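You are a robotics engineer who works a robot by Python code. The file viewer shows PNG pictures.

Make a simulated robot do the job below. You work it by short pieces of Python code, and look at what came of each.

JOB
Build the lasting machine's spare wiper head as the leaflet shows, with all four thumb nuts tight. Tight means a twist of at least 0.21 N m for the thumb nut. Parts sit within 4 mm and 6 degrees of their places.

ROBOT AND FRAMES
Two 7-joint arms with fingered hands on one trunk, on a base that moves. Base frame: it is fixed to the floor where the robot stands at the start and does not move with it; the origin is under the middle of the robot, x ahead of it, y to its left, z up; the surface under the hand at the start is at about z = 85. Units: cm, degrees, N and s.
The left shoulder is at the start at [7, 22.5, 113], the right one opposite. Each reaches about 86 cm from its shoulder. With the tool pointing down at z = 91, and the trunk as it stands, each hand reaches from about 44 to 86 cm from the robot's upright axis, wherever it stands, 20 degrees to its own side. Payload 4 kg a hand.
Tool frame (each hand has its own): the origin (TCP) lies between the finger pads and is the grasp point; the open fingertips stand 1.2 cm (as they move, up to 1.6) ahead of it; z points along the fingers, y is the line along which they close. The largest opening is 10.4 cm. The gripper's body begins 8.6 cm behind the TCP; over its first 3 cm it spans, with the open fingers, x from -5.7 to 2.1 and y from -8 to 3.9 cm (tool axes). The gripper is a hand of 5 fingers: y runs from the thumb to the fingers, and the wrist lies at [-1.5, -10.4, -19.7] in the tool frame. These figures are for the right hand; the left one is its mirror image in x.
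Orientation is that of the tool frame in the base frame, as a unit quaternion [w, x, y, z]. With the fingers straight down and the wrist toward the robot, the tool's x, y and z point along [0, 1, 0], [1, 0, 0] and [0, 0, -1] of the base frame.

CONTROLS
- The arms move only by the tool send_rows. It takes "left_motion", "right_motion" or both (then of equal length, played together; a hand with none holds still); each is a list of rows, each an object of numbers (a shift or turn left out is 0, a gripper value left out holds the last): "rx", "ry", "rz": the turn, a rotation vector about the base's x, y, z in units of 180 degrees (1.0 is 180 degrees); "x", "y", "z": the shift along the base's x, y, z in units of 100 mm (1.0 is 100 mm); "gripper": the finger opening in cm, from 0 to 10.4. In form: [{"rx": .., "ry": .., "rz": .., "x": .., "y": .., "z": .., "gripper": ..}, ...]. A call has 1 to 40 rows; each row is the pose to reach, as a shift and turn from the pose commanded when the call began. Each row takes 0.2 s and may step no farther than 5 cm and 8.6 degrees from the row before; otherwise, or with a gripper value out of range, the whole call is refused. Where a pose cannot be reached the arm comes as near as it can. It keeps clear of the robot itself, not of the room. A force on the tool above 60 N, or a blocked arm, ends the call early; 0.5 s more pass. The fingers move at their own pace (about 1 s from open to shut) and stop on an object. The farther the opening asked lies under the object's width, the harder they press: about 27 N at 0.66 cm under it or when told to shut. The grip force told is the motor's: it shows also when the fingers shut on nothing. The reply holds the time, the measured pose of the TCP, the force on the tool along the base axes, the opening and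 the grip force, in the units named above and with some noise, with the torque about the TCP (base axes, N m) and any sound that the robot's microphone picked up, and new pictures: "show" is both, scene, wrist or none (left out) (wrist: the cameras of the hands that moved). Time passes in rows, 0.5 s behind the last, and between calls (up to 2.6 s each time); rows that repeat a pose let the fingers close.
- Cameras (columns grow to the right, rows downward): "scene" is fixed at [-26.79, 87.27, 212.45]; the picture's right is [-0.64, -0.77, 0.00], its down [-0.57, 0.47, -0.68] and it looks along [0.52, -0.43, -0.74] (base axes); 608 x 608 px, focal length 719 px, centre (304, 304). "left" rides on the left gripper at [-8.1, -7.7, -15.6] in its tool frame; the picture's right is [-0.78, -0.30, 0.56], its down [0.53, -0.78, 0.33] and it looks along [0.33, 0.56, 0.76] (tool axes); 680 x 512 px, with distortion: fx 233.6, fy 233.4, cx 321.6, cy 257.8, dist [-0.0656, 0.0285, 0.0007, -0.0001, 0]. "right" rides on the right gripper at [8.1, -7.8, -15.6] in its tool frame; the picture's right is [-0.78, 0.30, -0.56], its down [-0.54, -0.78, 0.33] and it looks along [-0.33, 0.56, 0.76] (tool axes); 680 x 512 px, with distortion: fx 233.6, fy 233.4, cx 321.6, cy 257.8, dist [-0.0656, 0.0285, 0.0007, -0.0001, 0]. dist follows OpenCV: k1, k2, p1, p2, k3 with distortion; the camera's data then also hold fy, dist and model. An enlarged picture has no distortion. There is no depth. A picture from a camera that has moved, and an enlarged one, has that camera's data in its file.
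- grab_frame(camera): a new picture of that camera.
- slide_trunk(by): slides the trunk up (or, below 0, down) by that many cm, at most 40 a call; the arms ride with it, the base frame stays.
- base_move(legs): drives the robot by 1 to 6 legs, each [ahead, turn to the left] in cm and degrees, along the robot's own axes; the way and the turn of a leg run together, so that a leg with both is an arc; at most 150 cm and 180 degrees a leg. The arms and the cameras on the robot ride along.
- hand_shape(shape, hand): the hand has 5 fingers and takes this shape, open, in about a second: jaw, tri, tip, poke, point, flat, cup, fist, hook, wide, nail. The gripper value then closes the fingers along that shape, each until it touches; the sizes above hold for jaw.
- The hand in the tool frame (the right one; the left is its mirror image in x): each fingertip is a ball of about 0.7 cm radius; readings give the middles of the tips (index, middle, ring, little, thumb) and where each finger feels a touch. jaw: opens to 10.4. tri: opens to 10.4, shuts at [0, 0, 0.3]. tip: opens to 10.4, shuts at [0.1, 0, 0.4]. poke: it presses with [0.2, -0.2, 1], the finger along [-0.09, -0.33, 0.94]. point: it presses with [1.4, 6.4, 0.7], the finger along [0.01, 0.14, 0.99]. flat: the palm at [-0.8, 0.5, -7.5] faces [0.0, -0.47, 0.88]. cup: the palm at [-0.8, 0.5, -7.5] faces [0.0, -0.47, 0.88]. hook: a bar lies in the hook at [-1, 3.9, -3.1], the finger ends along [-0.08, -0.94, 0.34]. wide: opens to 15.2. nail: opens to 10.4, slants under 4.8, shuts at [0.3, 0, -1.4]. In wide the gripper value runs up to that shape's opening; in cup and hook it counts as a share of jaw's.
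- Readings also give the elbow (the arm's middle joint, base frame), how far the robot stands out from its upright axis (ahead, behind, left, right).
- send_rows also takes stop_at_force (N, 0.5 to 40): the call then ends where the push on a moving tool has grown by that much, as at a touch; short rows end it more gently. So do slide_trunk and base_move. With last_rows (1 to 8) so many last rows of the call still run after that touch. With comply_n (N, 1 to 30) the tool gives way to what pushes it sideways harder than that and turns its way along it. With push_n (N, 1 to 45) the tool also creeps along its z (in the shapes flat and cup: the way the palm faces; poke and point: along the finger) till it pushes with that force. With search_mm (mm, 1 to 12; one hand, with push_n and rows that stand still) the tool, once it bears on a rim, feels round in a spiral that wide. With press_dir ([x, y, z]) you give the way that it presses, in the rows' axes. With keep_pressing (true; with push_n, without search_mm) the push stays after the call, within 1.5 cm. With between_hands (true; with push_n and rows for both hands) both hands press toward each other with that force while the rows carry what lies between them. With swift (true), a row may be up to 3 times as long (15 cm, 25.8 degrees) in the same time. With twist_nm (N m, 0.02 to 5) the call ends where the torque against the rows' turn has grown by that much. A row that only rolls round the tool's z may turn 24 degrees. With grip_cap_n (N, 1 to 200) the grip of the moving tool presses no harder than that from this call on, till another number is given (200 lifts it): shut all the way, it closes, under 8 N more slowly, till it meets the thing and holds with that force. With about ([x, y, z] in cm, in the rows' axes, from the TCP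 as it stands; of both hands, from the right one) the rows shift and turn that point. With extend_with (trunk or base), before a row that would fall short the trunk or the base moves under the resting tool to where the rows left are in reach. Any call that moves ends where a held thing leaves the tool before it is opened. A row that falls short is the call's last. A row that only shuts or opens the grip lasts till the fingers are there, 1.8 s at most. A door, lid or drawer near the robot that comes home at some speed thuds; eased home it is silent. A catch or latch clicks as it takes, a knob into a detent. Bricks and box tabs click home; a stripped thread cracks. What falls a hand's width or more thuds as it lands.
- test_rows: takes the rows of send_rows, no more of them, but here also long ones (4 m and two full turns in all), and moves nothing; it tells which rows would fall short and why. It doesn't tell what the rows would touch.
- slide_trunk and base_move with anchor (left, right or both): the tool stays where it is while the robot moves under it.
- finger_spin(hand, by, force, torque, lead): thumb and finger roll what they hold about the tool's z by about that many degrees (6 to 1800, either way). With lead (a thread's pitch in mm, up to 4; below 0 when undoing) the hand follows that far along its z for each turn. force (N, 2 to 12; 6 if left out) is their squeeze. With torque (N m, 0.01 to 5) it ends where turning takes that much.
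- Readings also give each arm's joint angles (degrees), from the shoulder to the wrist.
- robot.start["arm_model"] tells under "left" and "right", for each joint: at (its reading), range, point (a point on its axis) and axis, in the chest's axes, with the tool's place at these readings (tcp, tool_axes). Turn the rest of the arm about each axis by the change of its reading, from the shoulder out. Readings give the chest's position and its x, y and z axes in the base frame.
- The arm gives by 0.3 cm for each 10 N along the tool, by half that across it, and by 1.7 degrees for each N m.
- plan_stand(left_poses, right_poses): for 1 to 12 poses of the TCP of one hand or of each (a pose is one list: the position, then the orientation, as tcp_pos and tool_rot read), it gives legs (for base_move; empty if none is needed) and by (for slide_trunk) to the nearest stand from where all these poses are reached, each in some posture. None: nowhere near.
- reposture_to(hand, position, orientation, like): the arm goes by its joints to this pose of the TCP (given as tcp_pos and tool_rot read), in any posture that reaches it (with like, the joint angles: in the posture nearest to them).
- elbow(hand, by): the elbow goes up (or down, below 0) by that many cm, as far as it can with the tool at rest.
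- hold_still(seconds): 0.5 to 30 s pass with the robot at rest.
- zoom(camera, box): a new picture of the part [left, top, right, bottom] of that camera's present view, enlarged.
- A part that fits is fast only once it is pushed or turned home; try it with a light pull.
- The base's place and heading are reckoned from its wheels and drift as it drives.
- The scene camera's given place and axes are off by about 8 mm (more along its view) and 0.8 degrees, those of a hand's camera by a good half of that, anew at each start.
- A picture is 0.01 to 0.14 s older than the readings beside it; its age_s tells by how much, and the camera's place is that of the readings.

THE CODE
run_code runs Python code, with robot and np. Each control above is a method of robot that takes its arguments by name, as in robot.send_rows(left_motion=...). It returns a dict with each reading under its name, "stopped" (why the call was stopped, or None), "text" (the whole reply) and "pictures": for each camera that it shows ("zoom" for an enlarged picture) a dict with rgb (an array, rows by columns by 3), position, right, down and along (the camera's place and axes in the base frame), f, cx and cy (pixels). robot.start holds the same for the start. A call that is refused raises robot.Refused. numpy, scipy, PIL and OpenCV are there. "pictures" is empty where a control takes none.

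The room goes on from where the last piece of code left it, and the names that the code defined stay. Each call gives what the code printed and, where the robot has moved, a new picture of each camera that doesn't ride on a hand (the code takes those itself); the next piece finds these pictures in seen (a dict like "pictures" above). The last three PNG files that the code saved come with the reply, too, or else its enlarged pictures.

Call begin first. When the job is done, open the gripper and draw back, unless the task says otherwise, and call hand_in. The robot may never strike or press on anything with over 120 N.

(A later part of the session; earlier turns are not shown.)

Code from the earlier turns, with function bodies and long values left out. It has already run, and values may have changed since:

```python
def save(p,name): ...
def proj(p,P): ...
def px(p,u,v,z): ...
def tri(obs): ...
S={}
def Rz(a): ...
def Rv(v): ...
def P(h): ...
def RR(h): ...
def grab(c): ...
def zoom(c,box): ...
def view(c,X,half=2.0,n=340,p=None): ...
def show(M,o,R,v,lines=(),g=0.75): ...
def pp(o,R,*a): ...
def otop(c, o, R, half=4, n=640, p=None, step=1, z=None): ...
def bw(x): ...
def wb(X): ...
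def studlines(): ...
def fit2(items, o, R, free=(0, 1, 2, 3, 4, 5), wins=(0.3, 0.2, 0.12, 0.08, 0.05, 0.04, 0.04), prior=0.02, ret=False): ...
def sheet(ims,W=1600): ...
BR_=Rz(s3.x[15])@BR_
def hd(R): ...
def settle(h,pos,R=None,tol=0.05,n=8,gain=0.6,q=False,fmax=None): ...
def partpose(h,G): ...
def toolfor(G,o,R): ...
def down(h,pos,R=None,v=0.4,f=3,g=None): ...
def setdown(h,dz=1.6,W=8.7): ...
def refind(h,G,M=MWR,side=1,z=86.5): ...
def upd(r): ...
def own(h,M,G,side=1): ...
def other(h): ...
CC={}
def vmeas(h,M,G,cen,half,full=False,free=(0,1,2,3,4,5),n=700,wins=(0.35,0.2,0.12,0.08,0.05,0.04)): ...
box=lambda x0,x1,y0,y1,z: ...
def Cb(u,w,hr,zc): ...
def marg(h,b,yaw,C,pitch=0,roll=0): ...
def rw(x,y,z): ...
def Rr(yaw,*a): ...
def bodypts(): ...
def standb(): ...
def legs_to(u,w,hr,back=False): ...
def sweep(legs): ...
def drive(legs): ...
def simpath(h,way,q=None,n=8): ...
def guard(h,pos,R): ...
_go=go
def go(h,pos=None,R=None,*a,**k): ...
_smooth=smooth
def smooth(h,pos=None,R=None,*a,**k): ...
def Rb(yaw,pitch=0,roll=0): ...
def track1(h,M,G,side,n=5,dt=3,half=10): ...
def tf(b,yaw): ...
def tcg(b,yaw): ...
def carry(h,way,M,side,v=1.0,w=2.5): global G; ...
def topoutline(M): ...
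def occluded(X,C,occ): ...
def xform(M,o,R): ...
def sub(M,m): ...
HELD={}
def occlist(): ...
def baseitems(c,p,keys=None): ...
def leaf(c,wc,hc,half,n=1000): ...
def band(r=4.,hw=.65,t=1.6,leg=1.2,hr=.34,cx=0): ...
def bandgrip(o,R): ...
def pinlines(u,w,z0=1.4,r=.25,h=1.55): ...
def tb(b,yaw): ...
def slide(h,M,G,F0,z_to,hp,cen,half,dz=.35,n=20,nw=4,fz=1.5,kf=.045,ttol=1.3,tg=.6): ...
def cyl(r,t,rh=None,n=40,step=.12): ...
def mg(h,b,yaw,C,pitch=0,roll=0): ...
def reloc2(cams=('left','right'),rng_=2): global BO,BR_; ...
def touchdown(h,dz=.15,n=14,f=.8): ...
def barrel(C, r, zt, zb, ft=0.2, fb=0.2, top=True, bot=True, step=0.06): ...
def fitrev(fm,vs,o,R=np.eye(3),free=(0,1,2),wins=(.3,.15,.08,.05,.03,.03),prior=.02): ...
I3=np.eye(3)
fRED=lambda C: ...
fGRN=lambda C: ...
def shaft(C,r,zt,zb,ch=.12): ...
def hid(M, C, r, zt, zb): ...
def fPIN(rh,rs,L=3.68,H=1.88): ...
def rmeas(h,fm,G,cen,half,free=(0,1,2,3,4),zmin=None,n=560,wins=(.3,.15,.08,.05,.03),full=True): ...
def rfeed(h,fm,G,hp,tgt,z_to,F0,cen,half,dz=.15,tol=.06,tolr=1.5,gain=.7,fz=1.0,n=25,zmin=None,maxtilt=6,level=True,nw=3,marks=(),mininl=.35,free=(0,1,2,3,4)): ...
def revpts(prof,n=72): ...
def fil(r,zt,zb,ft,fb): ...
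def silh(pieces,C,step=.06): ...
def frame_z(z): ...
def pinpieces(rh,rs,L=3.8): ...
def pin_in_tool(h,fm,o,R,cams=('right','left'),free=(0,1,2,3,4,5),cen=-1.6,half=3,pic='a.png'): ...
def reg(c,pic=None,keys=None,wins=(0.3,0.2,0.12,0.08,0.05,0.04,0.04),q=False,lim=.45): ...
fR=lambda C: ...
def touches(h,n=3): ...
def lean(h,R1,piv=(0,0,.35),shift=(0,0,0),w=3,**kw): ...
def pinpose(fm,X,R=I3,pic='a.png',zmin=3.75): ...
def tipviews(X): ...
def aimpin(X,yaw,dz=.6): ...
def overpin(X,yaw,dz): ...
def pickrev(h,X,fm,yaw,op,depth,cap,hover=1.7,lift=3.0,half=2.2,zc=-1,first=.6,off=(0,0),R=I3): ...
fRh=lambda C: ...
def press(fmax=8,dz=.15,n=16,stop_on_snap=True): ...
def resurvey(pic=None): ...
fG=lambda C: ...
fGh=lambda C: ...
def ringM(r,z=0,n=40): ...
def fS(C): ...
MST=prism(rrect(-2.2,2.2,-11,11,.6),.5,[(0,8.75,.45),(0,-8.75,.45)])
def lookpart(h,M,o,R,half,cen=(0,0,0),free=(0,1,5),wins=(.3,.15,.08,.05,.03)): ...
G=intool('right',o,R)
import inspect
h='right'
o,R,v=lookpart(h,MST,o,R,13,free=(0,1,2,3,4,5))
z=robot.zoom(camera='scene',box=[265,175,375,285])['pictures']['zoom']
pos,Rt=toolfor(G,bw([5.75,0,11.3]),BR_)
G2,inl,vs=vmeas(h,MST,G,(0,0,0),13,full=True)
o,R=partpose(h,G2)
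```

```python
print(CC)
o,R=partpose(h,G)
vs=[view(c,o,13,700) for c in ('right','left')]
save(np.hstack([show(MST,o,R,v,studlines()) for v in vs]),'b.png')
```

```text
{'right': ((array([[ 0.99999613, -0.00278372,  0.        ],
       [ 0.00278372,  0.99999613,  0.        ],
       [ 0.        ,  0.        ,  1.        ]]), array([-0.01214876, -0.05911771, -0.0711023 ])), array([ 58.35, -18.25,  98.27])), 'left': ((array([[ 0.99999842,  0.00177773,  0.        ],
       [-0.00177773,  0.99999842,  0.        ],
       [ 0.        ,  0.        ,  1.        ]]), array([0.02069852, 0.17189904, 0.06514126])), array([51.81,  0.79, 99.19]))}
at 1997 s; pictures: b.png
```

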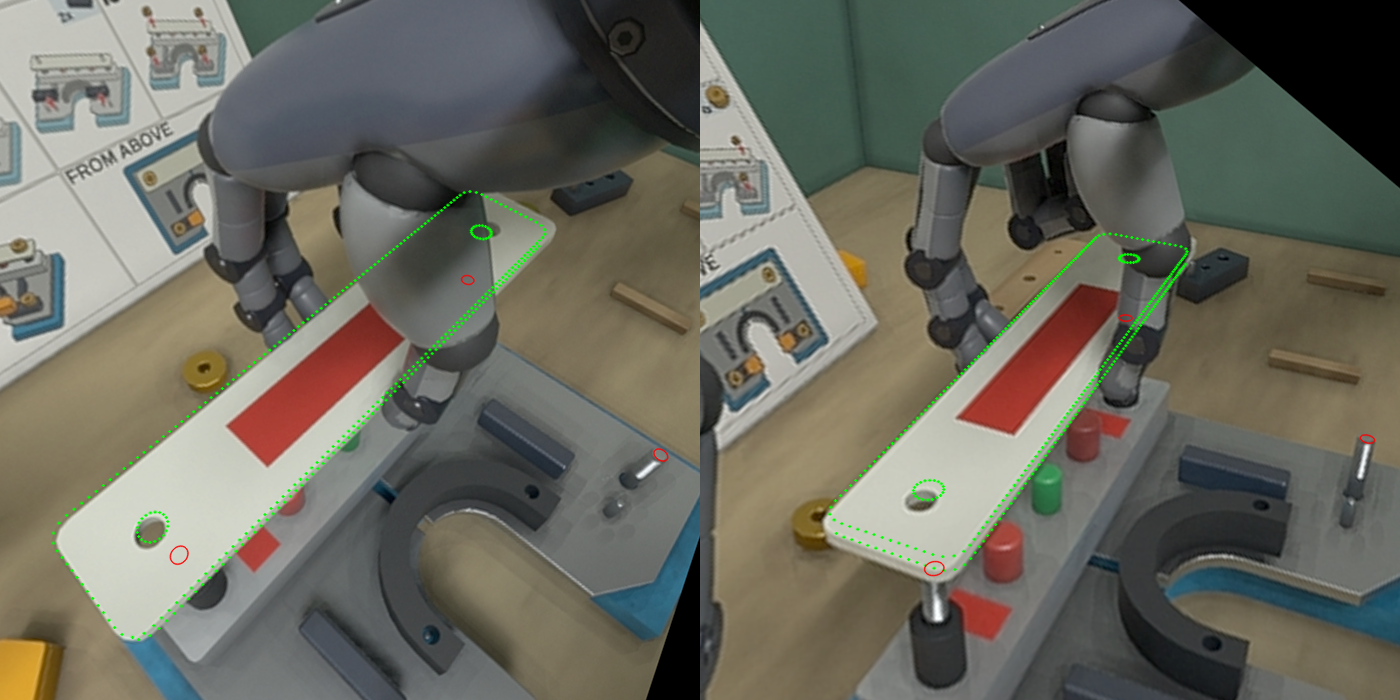

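```python
o0,R0=partpose(h,G2)
best=[]
for dw in (0,.25,.5):
  for dz in (0,-.2):
    o,R,inl=fit2([(MST,v) for v in vs],o0+BR_@[0,dw,dz],R0,free=(0,1,2,3,4,5),wins=(0.25,0.15,0.1,0.08,0.05,0.04))
    pp(wb(o),BR_.T@R,round(inl,2));best.append((inl,o,R))
inl,o,R=max(best,key=lambda t:t[0])
save(np.hstack([show(MST,o,R,v,studlines()) for v in vs]),'b.png')
```

```text
o [ 5.54 -0.02 11.47] yaw -1.17 tilt [1.09 1.2 ] 0.49
o [ 5.48  0.31 11.58] yaw -1.66 tilt [1.67 2.01] 0.47
o [ 5.48  0.32 11.59] yaw -1.66 tilt [1.75 2.01] 0.47
o [ 5.48  0.31 11.58] yaw -1.66 tilt [1.67 2.01] 0.47
o [ 5.48  0.32 11.59] yaw -1.65 tilt [1.75 2.01] 0.47
o [ 5.48  0.31 11.58] yaw -1.66 tilt [1.69 2.01] 0.47
at 1997 s; pictures: b.png
```

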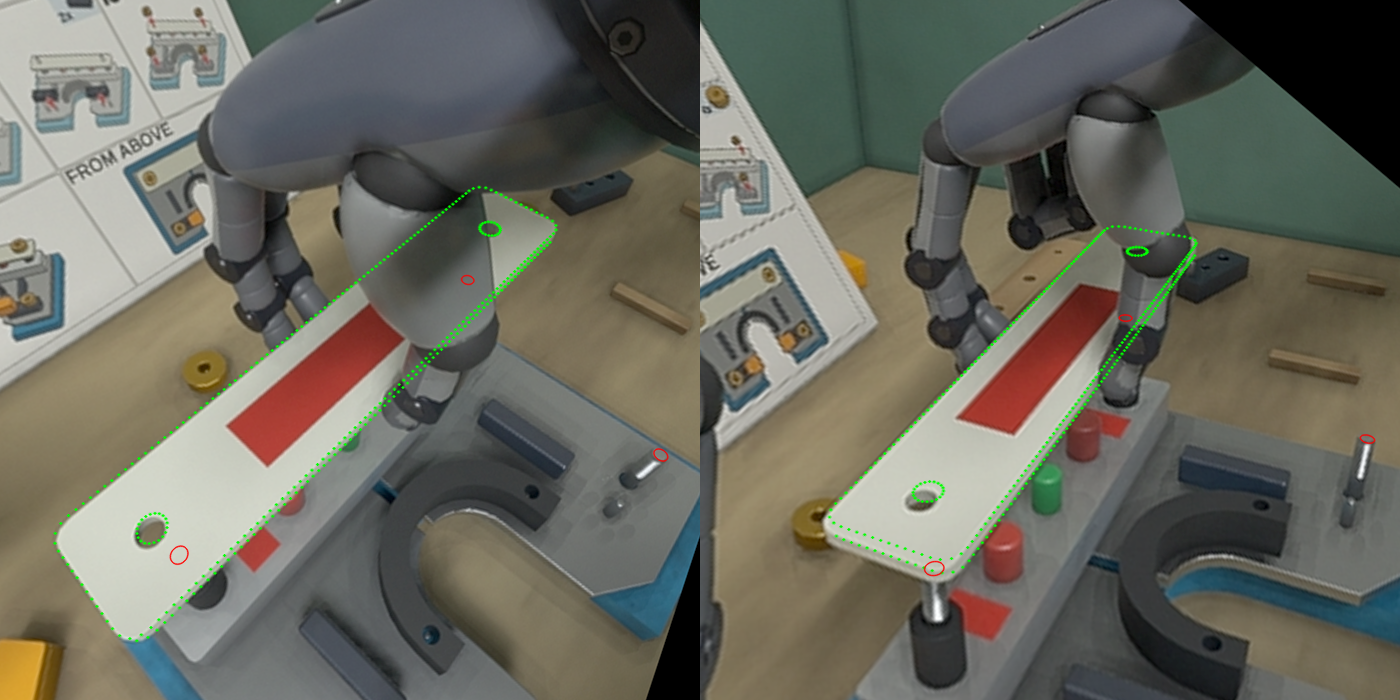

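```python
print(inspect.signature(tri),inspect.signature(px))
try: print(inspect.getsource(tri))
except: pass
def ray(v,x,y):
    d=np.array(v['along'])+np.array(v['right'])*(x-v['cx'])/v['f']+np.array(v['down'])*(y-v['cy'])/v['f'];return np.array(v['position']),d/np.linalg.norm(d)
def tri2(obs):
    A=np.zeros((3,3));b=np.zeros(3);rs=[ray(*o_) for o_ in obs]
    for p,d in rs: M_=I3-np.outer(d,d);A+=M_;b+=M_@p
    X=np.linalg.solve(A,b);return X,[round(float(np.linalg.norm(np.cross(X-p,d))),3) for p,d in rs]
X,e=tri2([(vs[0],150,532),(vs[1],222,499)]);print(wb(X),e)
print([wb(v['position']) for v in vs])
reg('left','b.png');reg('right','c.png')
```

```text
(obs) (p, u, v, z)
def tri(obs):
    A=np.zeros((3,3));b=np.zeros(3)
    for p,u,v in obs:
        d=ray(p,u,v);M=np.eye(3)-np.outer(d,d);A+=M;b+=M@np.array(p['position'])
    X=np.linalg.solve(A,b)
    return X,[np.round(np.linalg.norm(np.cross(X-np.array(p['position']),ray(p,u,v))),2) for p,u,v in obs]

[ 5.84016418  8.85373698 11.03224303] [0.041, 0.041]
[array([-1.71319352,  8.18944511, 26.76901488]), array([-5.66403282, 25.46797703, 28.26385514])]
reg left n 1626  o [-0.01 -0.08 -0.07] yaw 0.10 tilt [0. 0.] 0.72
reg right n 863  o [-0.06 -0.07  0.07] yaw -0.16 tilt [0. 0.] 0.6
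at 1997 s; pictures: b.png, c.png
```

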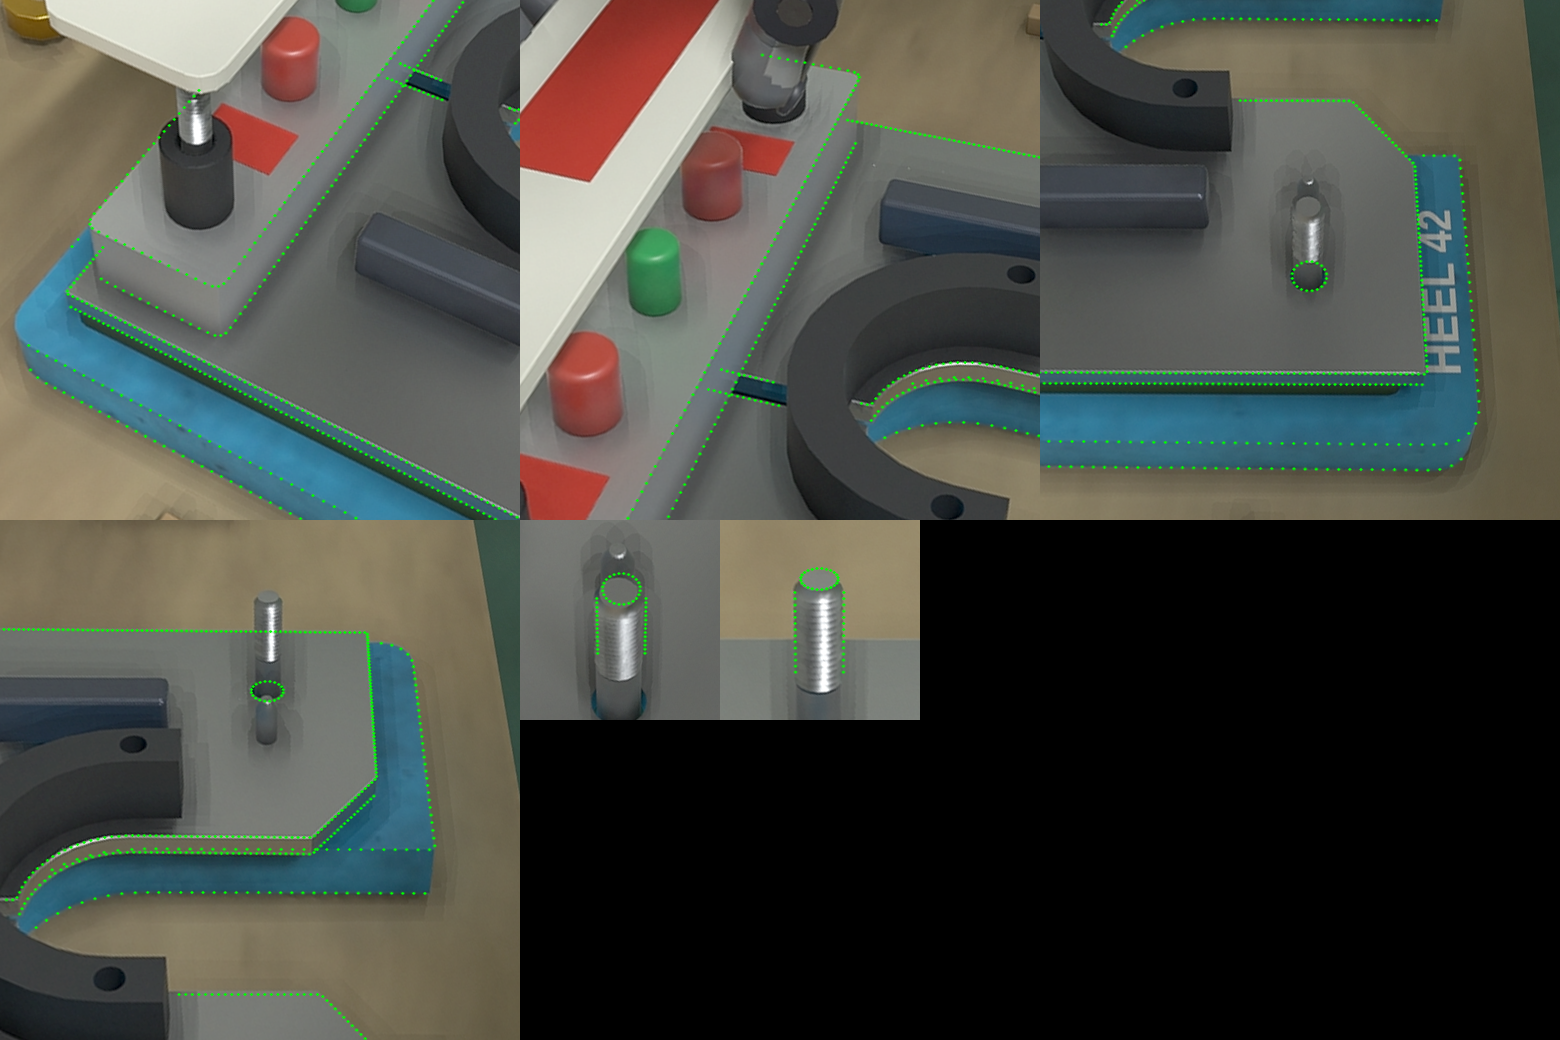

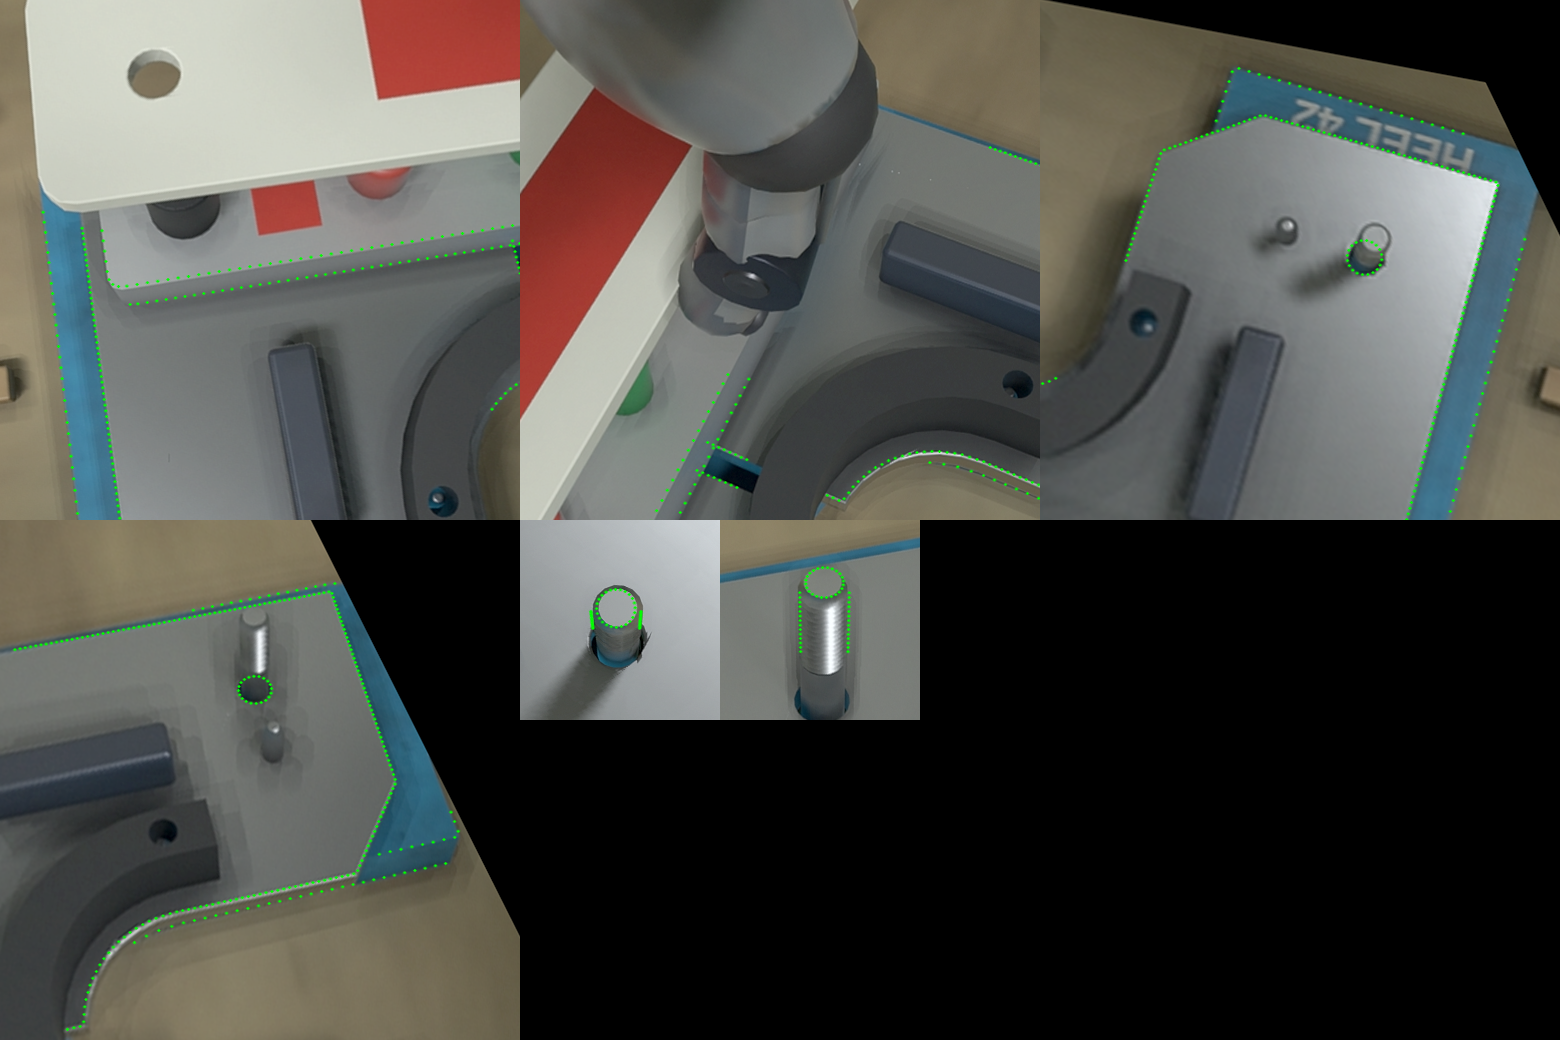

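```python
import cv2
def ray(p,u,v):
    if p.get('dist') is not None and np.any(p.get('dist')):
        K=np.array([[p['f'],0,p['cx']],[0,p.get('fy',p['f']),p['cy']],[0,0,1.]])
        x,y=cv2.undistortPoints(np.array([[[u,v]]],float),K,np.array(p['dist'],float))[0,0]
    else: x,y=(u-p['cx'])/p['f'],(v-p['cy'])/p['f']
    d=np.array(p['along'])+np.array(p['right'])*x+np.array(p['down'])*y;return d/np.linalg.norm(d)
del tri2
print([k for k in grab('left').keys()])
best=[]
for tx in (-1,-2,-3):
  for yaw in (-1,-2):
    R0=BR_@Rz(yaw)@Rv(np.array([tx,0,0.]))
    o,R,inl=fit2([(MST,v) for v in vs],X-R0@[0,8.75,0],R0,free=(0,1,2,3,4,5),wins=(0.2,0.15,0.1,0.08,0.05,0.04))
    pp(wb(o),BR_.T@R,round(inl,2));best.append((inl,o,R))
inl,o,R=max(best,key=lambda t:t[0])
save(np.hstack([show(MST,o,R,v,studlines()) for v in vs]),'b.png')
```

```text
['position', 'right', 'down', 'along', 'f', 'cx', 'cy', 'fy', 'dist', 'model', 'age_s', 'rgb', 'raw', 'cam']
o [ 5.48  0.31 11.58] yaw -1.66 tilt [1.69 2.01] 0.47
o [ 5.48  0.31 11.58] yaw -1.66 tilt [1.68 2.01] 0.47
o [ 5.48  0.31 11.58] yaw -1.66 tilt [1.68 2.01] 0.47
o [ 5.48  0.32 11.59] yaw -1.66 tilt [1.75 2.01] 0.47
o [ 5.51  0.29 11.55] yaw -1.59 tilt [1.63 2.02] 0.49
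o [ 5.48  0.32 11.58] yaw -1.66 tilt [1.72 2.01] 0.47
at 1997 s; pictures: b.png
```

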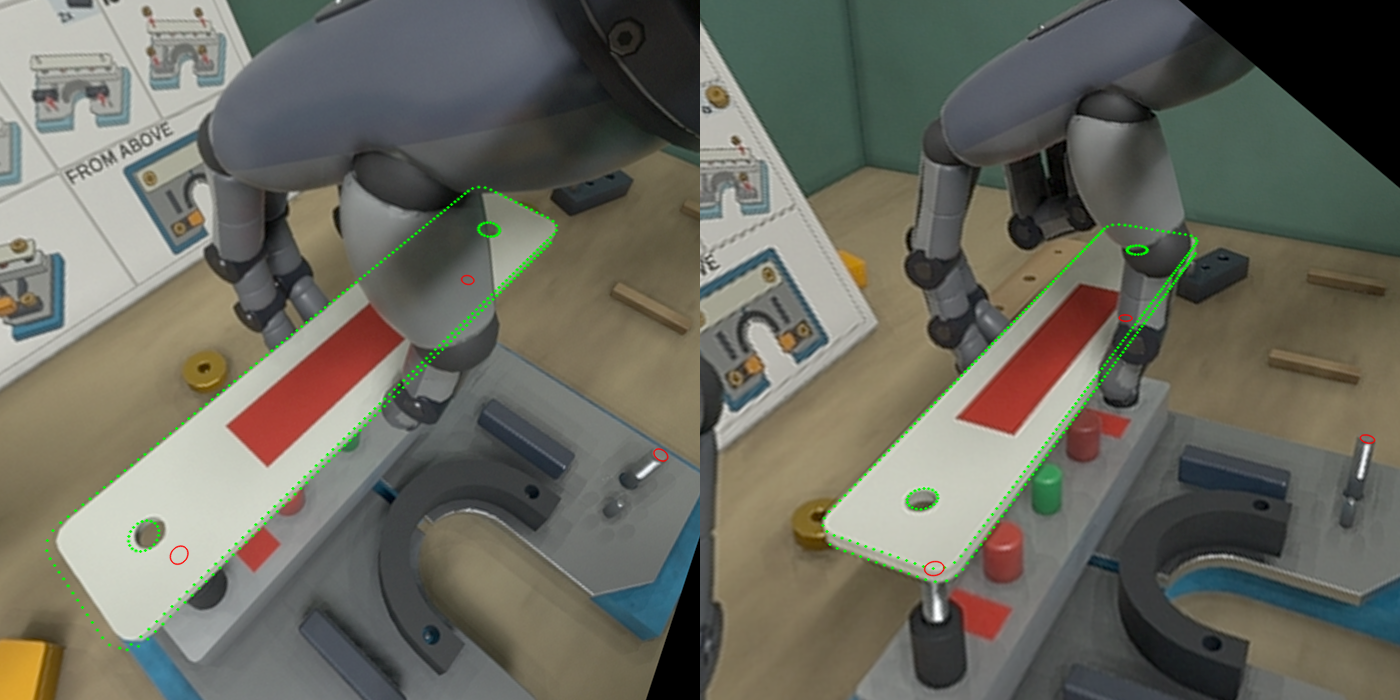

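```python
p=grab('left');Xt=bw([5,5,3]);uv=np.ravel(proj(p,Xt));d=ray(p,*uv[:2]);print(uv,np.linalg.norm(np.cross(Xt-np.array(p['position']),d)),p['dist'])
robot.hold_still(seconds=1.0)
reg('left',q=True);reg('right',q=True)
V=[view(c,o+R@np.array(cc,float),3.2,520) for cc in ([0,9,0],[0,0,0],[0,-9.5,0]) for c in ('right','left')]
save(sheet([show(MST,o,R,v) for v in [V[0],V[2],V[4],V[1],V[3],V[5]]],1560),'b.png')
```

```text
[353.16561834 202.43137615] 5.575824533086622e-12 [-0.0656  0.0285  0.0007 -0.0001  0.    ]
at 1998 s; pictures: scene, b.png
```

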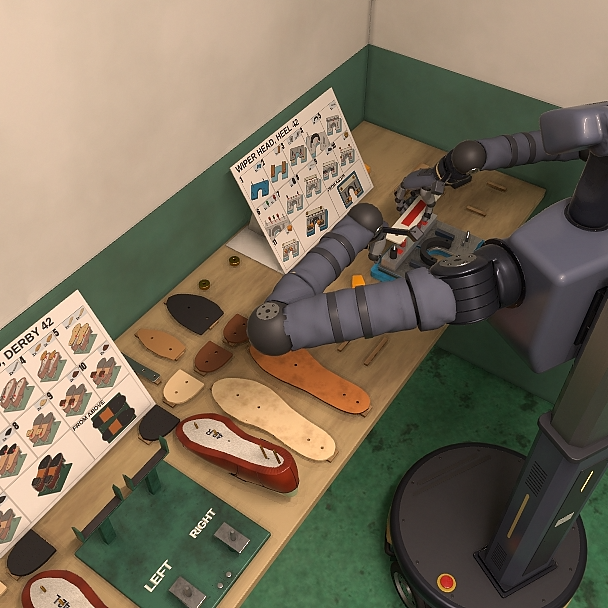

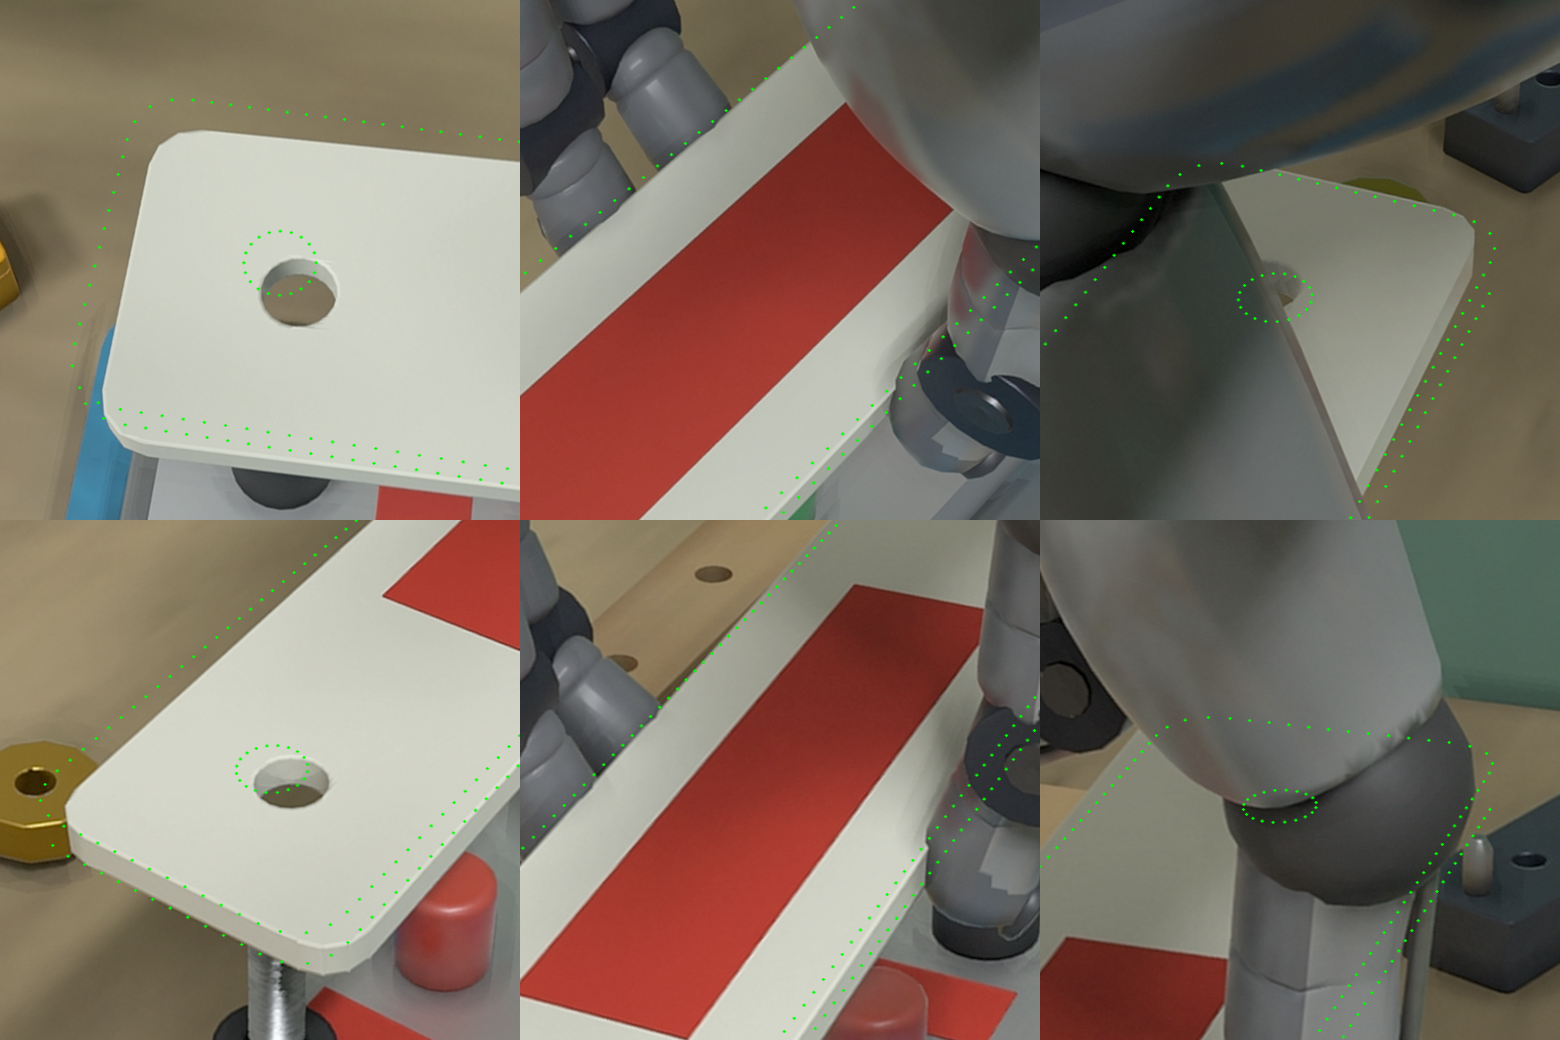

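```python
robot.hold_still(seconds=1.5)
CC.clear()
G2,inl,vs=vmeas(h,MST,G,(0,0,0),13,full=True)
o,R=partpose(h,G2);pp(wb(o),BR_.T@R,inl)
robot.hold_still(seconds=1.0)
G2,inl,vs=vmeas(h,MST,G2,(0,0,0),13,full=True)
o,R=partpose(h,G2);pp(wb(o),BR_.T@R,inl)
save(np.hstack([show(MST,o,R,v,studlines()) for v in vs]),'a.png')
```

```text
o [ 5.58  0.06 11.39] yaw 0.03 tilt [0.5  2.43] 0.5868263473053892
o [ 5.63 -0.01 11.2 ] yaw 0.04 tilt [-0.94  0.15] 0.46706586826347307
at 2000 s; pictures: scene, a.png
```

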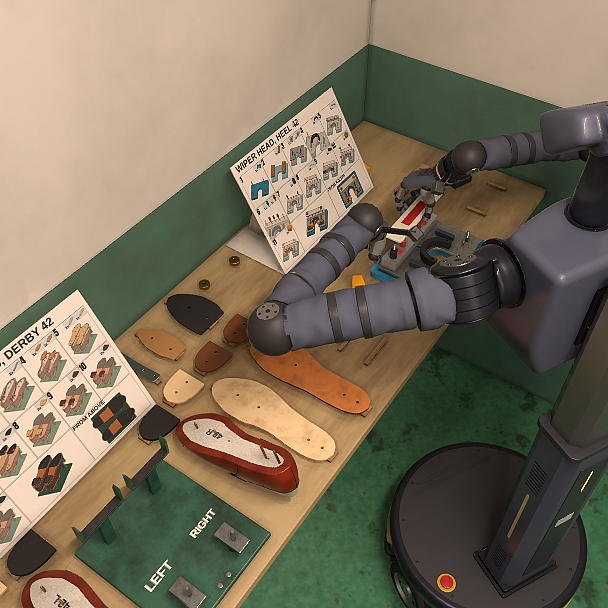

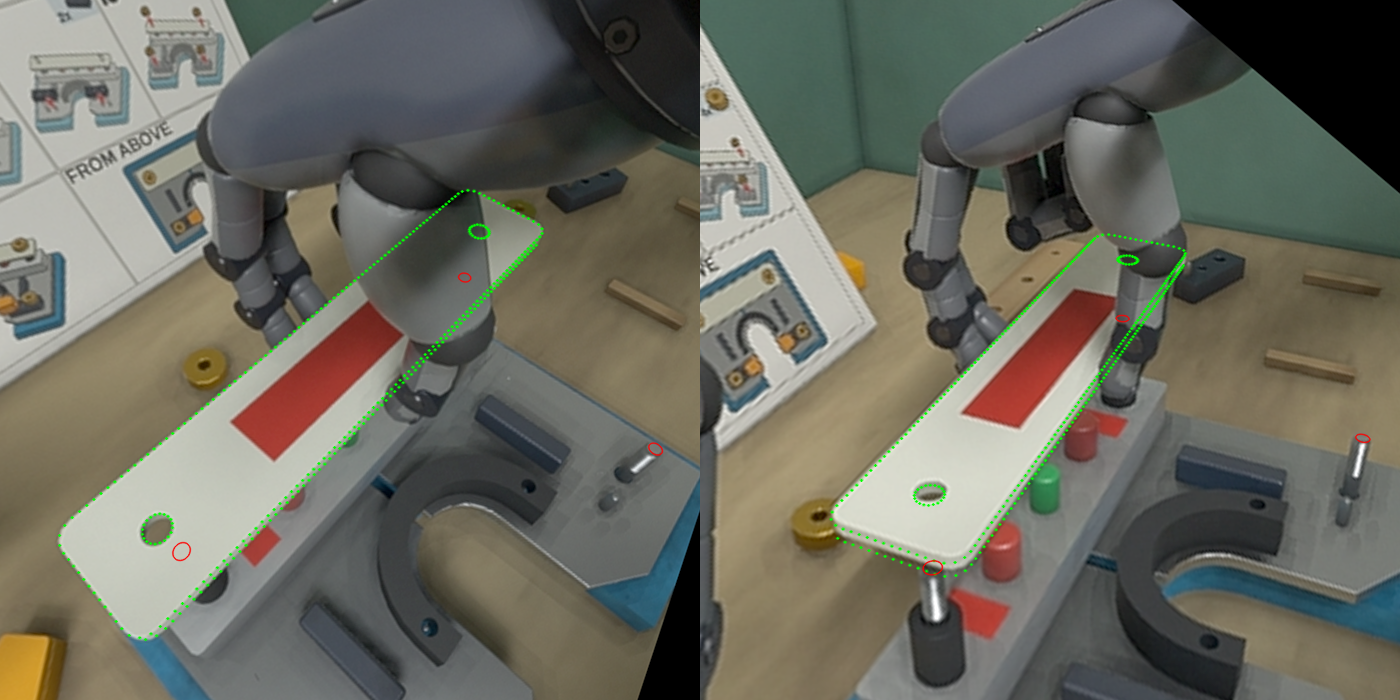

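```python
Xh=bw([5.7,8.75,11.2]);ims=[]
for i in range(8):
    upd(robot.hold_still(seconds=.7))
    a=view('right',Xh,1.3,190);b=view('left',Xh,1.3,190)
    ims.append(np.vstack([a['rgb'],b['rgb']]))
    print(S.get('right_gripper'),end=' ')
save(np.hstack(ims),'a.png');touches(h,3)
```

```text
None None None None None None None None gap 3.64 gf 8.9 [0] touch [0.9  1.87 0.39] normal [ 0.07 -1.   -0.01] [1] touch [-0.9   1.92  0.4 ] normal [-0.01 -1.   -0.01] [4] touch [ 0.02 -2.54  0.33] normal [-0.1   0.99 -0.05]
at 2007 s; pictures: scene, a.png
```

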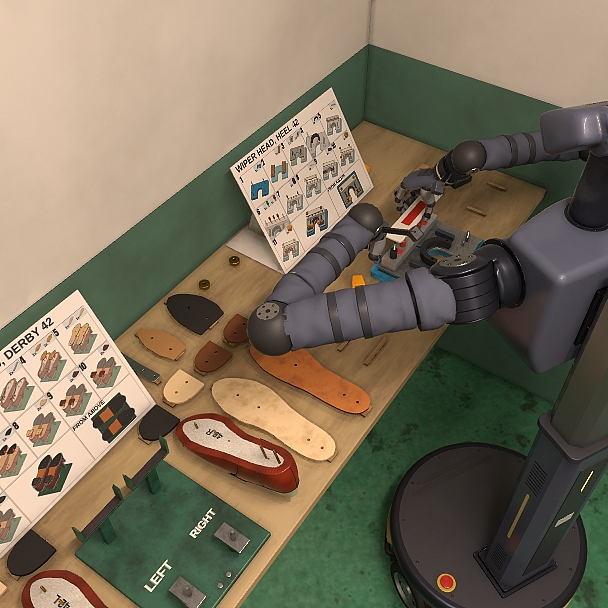

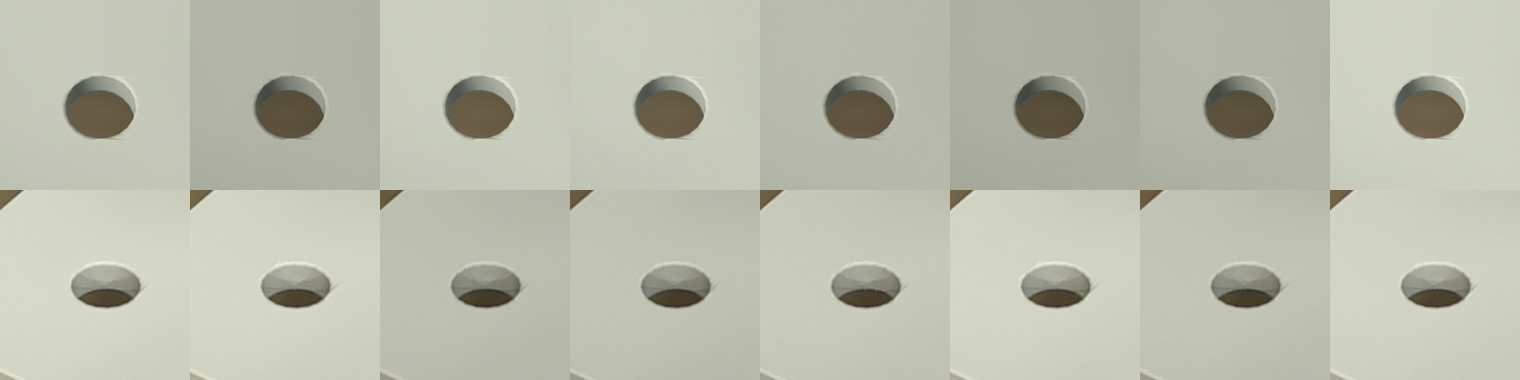

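```python
reg('left',q=True);reg('right',q=True)
o,R=partpose(h,G2)
V=[view(c,o+R@np.array(cc,float),4.2,520) for cc in ([0,8,0],[0,0,0],[0,-8,0]) for c in ('right','left')]
best=[]
for dz in (-.2,0,.2):
  for tx in (-1.5,0,1.5):
    R0=R@Rv(np.array([tx,0,0.]))
    o1,R1,inl=fit2([(MST,v) for v in V],o+[0,0,dz],R0,free=(0,1,2,3,4,5),wins=(0.2,0.15,0.1,0.08,0.05,0.04))
    pp(wb(o1),BR_.T@R1,round(inl,2));best.append((inl,o1,R1))
inl,o,R=max(best,key=lambda t:t[0])
save(sheet([show(MST,o,R,v) for v in [V[0],V[2],V[4],V[1],V[3],V[5]]],1560),'b.png')
```

```text
o [ 5.6  -0.   11.11] yaw -0.35 tilt [-4.44  0.76] 0.47
o [ 5.6   0.   11.05] yaw -0.22 tilt [-6.23  0.64] 0.49
o [ 5.52  0.11 11.42] yaw 0.39 tilt [ 1.19 -0.27] 0.56
o [ 5.64  0.01 11.1 ] yaw 0.04 tilt [-1.54  0.83] 0.54
o [ 5.52  0.11 11.42] yaw 0.39 tilt [ 1.19 -0.27] 0.56
o [ 5.52  0.11 11.42] yaw 0.39 tilt [ 1.18 -0.27] 0.56
o [ 5.51  0.01 11.43] yaw 0.14 tilt [1.83 0.33] 0.57
o [ 5.52  0.11 11.42] yaw 0.39 tilt [ 1.18 -0.27] 0.56
o [ 5.52  0.11 11.42] yaw 0.39 tilt [ 1.19 -0.27] 0.56
at 2007 s; pictures: b.png
```

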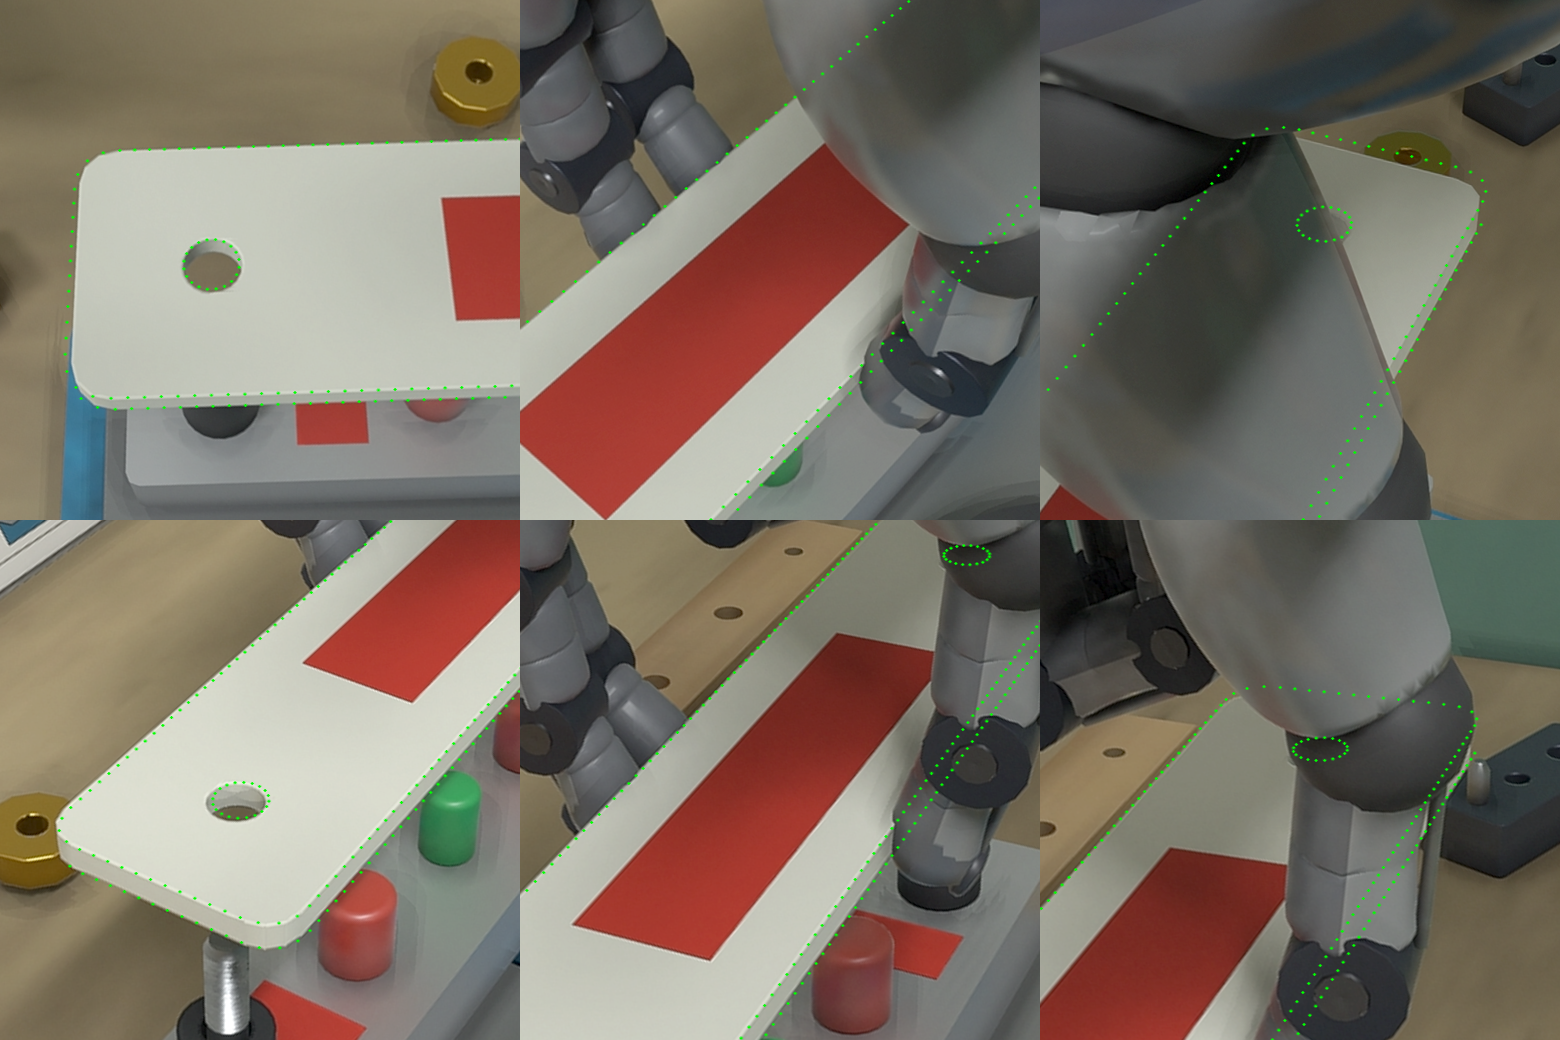

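```python
from scipy.ndimage import map_coordinates, gaussian_filter
from scipy.optimize import least_squares
def outl(L,W,r,ds=.2):
    pts=[];ns=[]
    for sx,sy in((1,1),(-1,1),(-1,-1),(1,-1)):
        for a in np.radians([20,45,70]): n=np.array([sx*np.cos(a),sy*np.sin(a)]);pts.append(np.array([sx*(W/2-r),sy*(L/2-r)])+r*n);ns.append(n)
    for y in np.arange(-L/2+r,L/2-r,ds*2):
        for s in(1,-1): pts.append([s*W/2,y]);ns.append([s,0])
    for x in np.arange(-W/2+r,W/2-r,ds*.6):
        for s in(1,-1): pts.append([x,s*L/2]);ns.append([0,s])
    return np.array(pts,float),np.array(ns,float)
def pj(v,X):
    d=X-np.array(v['position']);z=d@np.array(v['along']);return np.stack([v['cx']+v['f']*(d@np.array(v['right']))/z,v['cy']+v['f']*(d@np.array(v['down']))/z],-1),z
def stpts(par):
    L,W,T,hr,hy=par;p,n=outl(L,W,.55);a=np.radians(np.arange(0,360,12));c=np.stack([np.cos(a),np.sin(a)],1)
    return np.vstack([p,c*hr+[0,hy],c*hr-[0,hy]]),np.vstack([n,-c,-c]),np.r_[np.zeros(len(p)),np.ones(2*len(a))]
def silpts(par,o,R,v,side=None):
    p,n,hole=stpts(par);cam=R.T@(np.array(v['position'])-o)
    if side is None:
        dd=cam[:2]-p;fc=(dd*n).sum(1)/np.linalg.norm(dd,axis=1);side=fc>0
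        # through-view test for holes
        ok=np.ones(len(p),bool);sh=dd/cam[2]*par[2]
        for i in np.where(hole>0)[0]:
            c=np.array([0,np.sign(p[i,1])*par[4]]);q=p[i]+(sh[i] if side[i] else -sh[i]);ok[i]=np.linalg.norm(q-c)<par[3]*.92
        side=(side,ok)
    X=np.c_[p,-par[2]*side[0]];return o+X@R.T,np.c_[n,np.zeros(len(n))]@R.T,side
def fitst(V,o,R,par,freep=(),wins=(.3,.2,.12,.07,.05),free=(0,1,2,3,4,5),bright=.55):
    par=np.array(par,float);L=[gaussian_filter(np.min(v['rgb'].astype(float),2),1.0) for v in V];freep=list(freep);free=list(free)
    for w in wins:
        obs=[]
        for v,Lm in zip(V,L):
            X,N,side=silpts(par,o,R,v);uv,z=pj(v,X);T=np.cross(N,R[:,2]);t=pj(v,X+T*.02)[0]-uv;t/=np.linalg.norm(t,axis=1)[:,None]
            n=np.stack([t[:,1],-t[:,0]],1);n*=np.sign(((pj(v,X+N*.02)[0]-uv)*n).sum(1))[:,None]
            sc=v['f']/z;H=Lm.shape[0];s=np.linspace(-1,1,41);wp=w*sc
            Q=uv[:,None,:]+n[:,None,:]*(s[None,:]*wp[:,None])[:,:,None];ins=(Q.min((1,2))>4)&(Q.max((1,2))<H-5)&side[1]
            f=lambda Q: map_coordinates(Lm,[Q[...,1],Q[...,0]],order=1,mode='nearest')
            a=f(Q-n[:,None,:]*1.5);b=f(Q+n[:,None,:]*1.5);g=a-b;top=np.percentile(Lm,97);g=g*(f(Q-n[:,None,:]*3)>bright*top)
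            j=g.argmax(1);gm=g.max(1);ok=ins&(gm>12)&(j>0)&(j<40)
            obs.append((v,side,ok,Q[np.arange(len(j)),j],n,sc))
        def unp(x):
            d=np.zeros(6);d[free]=x[:len(free)];p_=par.copy();p_[freep]+=x[len(free):];return o+BR_@d[:3],Rv(BR_@d[3:]*5)@R,p_
        def res(x):
            o_,R_,p_=unp(x);r=[]
            for v,side,ok,Qm,n,sc in obs:
                if freep:
                    p0,n0,hole=stpts(par);dl=p_-par
                    X=np.c_[p0,-p_[2]*side[0]];X[:,0]+=np.where(hole>0,-n0[:,0]*dl[3],np.sign(p0[:,0])*dl[1]/2);X[:,1]+=np.where(hole>0,-n0[:,1]*dl[3]+np.sign(p0[:,1])*dl[4],np.sign(p0[:,1])*dl[0]/2);X=o_+X@R_.T
                else: X=silpts(p_,o_,R_,v,side)[0]
                r.append((((pj(v,X)[0]-Qm)*n).sum(1)/sc)[ok])
            return np.concatenate(r+[x*.02])
        r=least_squares(res,np.zeros(len(free)+len(freep)),loss='cauchy',f_scale=w/4);o,R,par=unp(r.x)
    return o,R,par,len(r.fun),float(np.median(np.abs(r.fun)))
def showst(par,o,R,v,marks=()):
    im=v['rgb'].copy();X,N,side=silpts(par,o,R,v)
    for u_,k in zip(pj(v,X)[0],side[1]):
        if k and np.abs(u_).max()<5000: cv2.circle(im,(int(round(u_[0])),int(round(u_[1]))),1,(0,255,0),-1)
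    for m in marks:
        for u_ in pj(v,np.array(m))[0]:
            if np.abs(u_).max()<5000: cv2.circle(im,(int(round(u_[0])),int(round(u_[1]))),1,(255,0,0),-1)
    return im
PST=[22,4.4,.5,.45,8.75]
o1,R1,p1,n_,e=fitst(V,o,R,PST);pp(wb(o1),BR_.T@R1,n_,round(e,3))
o2,R2,p2,n_,e=fitst(V,o1,R1,PST,freep=(0,1,2,3));pp(wb(o2),BR_.T@R2,p2.round(3),n_,round(e,3))
save(sheet([showst(p2,o2,R2,v) for v in [V[0],V[2],V[4],V[1],V[3],V[5]]],1560),'b.png')
```

```text
o [ 5.59 -0.05 11.28] yaw 0.38 tilt [-0.36 -0.2 ] 268 0.007
o [ 5.48  0.21 11.66] yaw -0.04 tilt [0.62 0.24] [21.362  4.088  0.874  0.626  8.75 ] 264 0.004
at 2007 s; pictures: b.png
```

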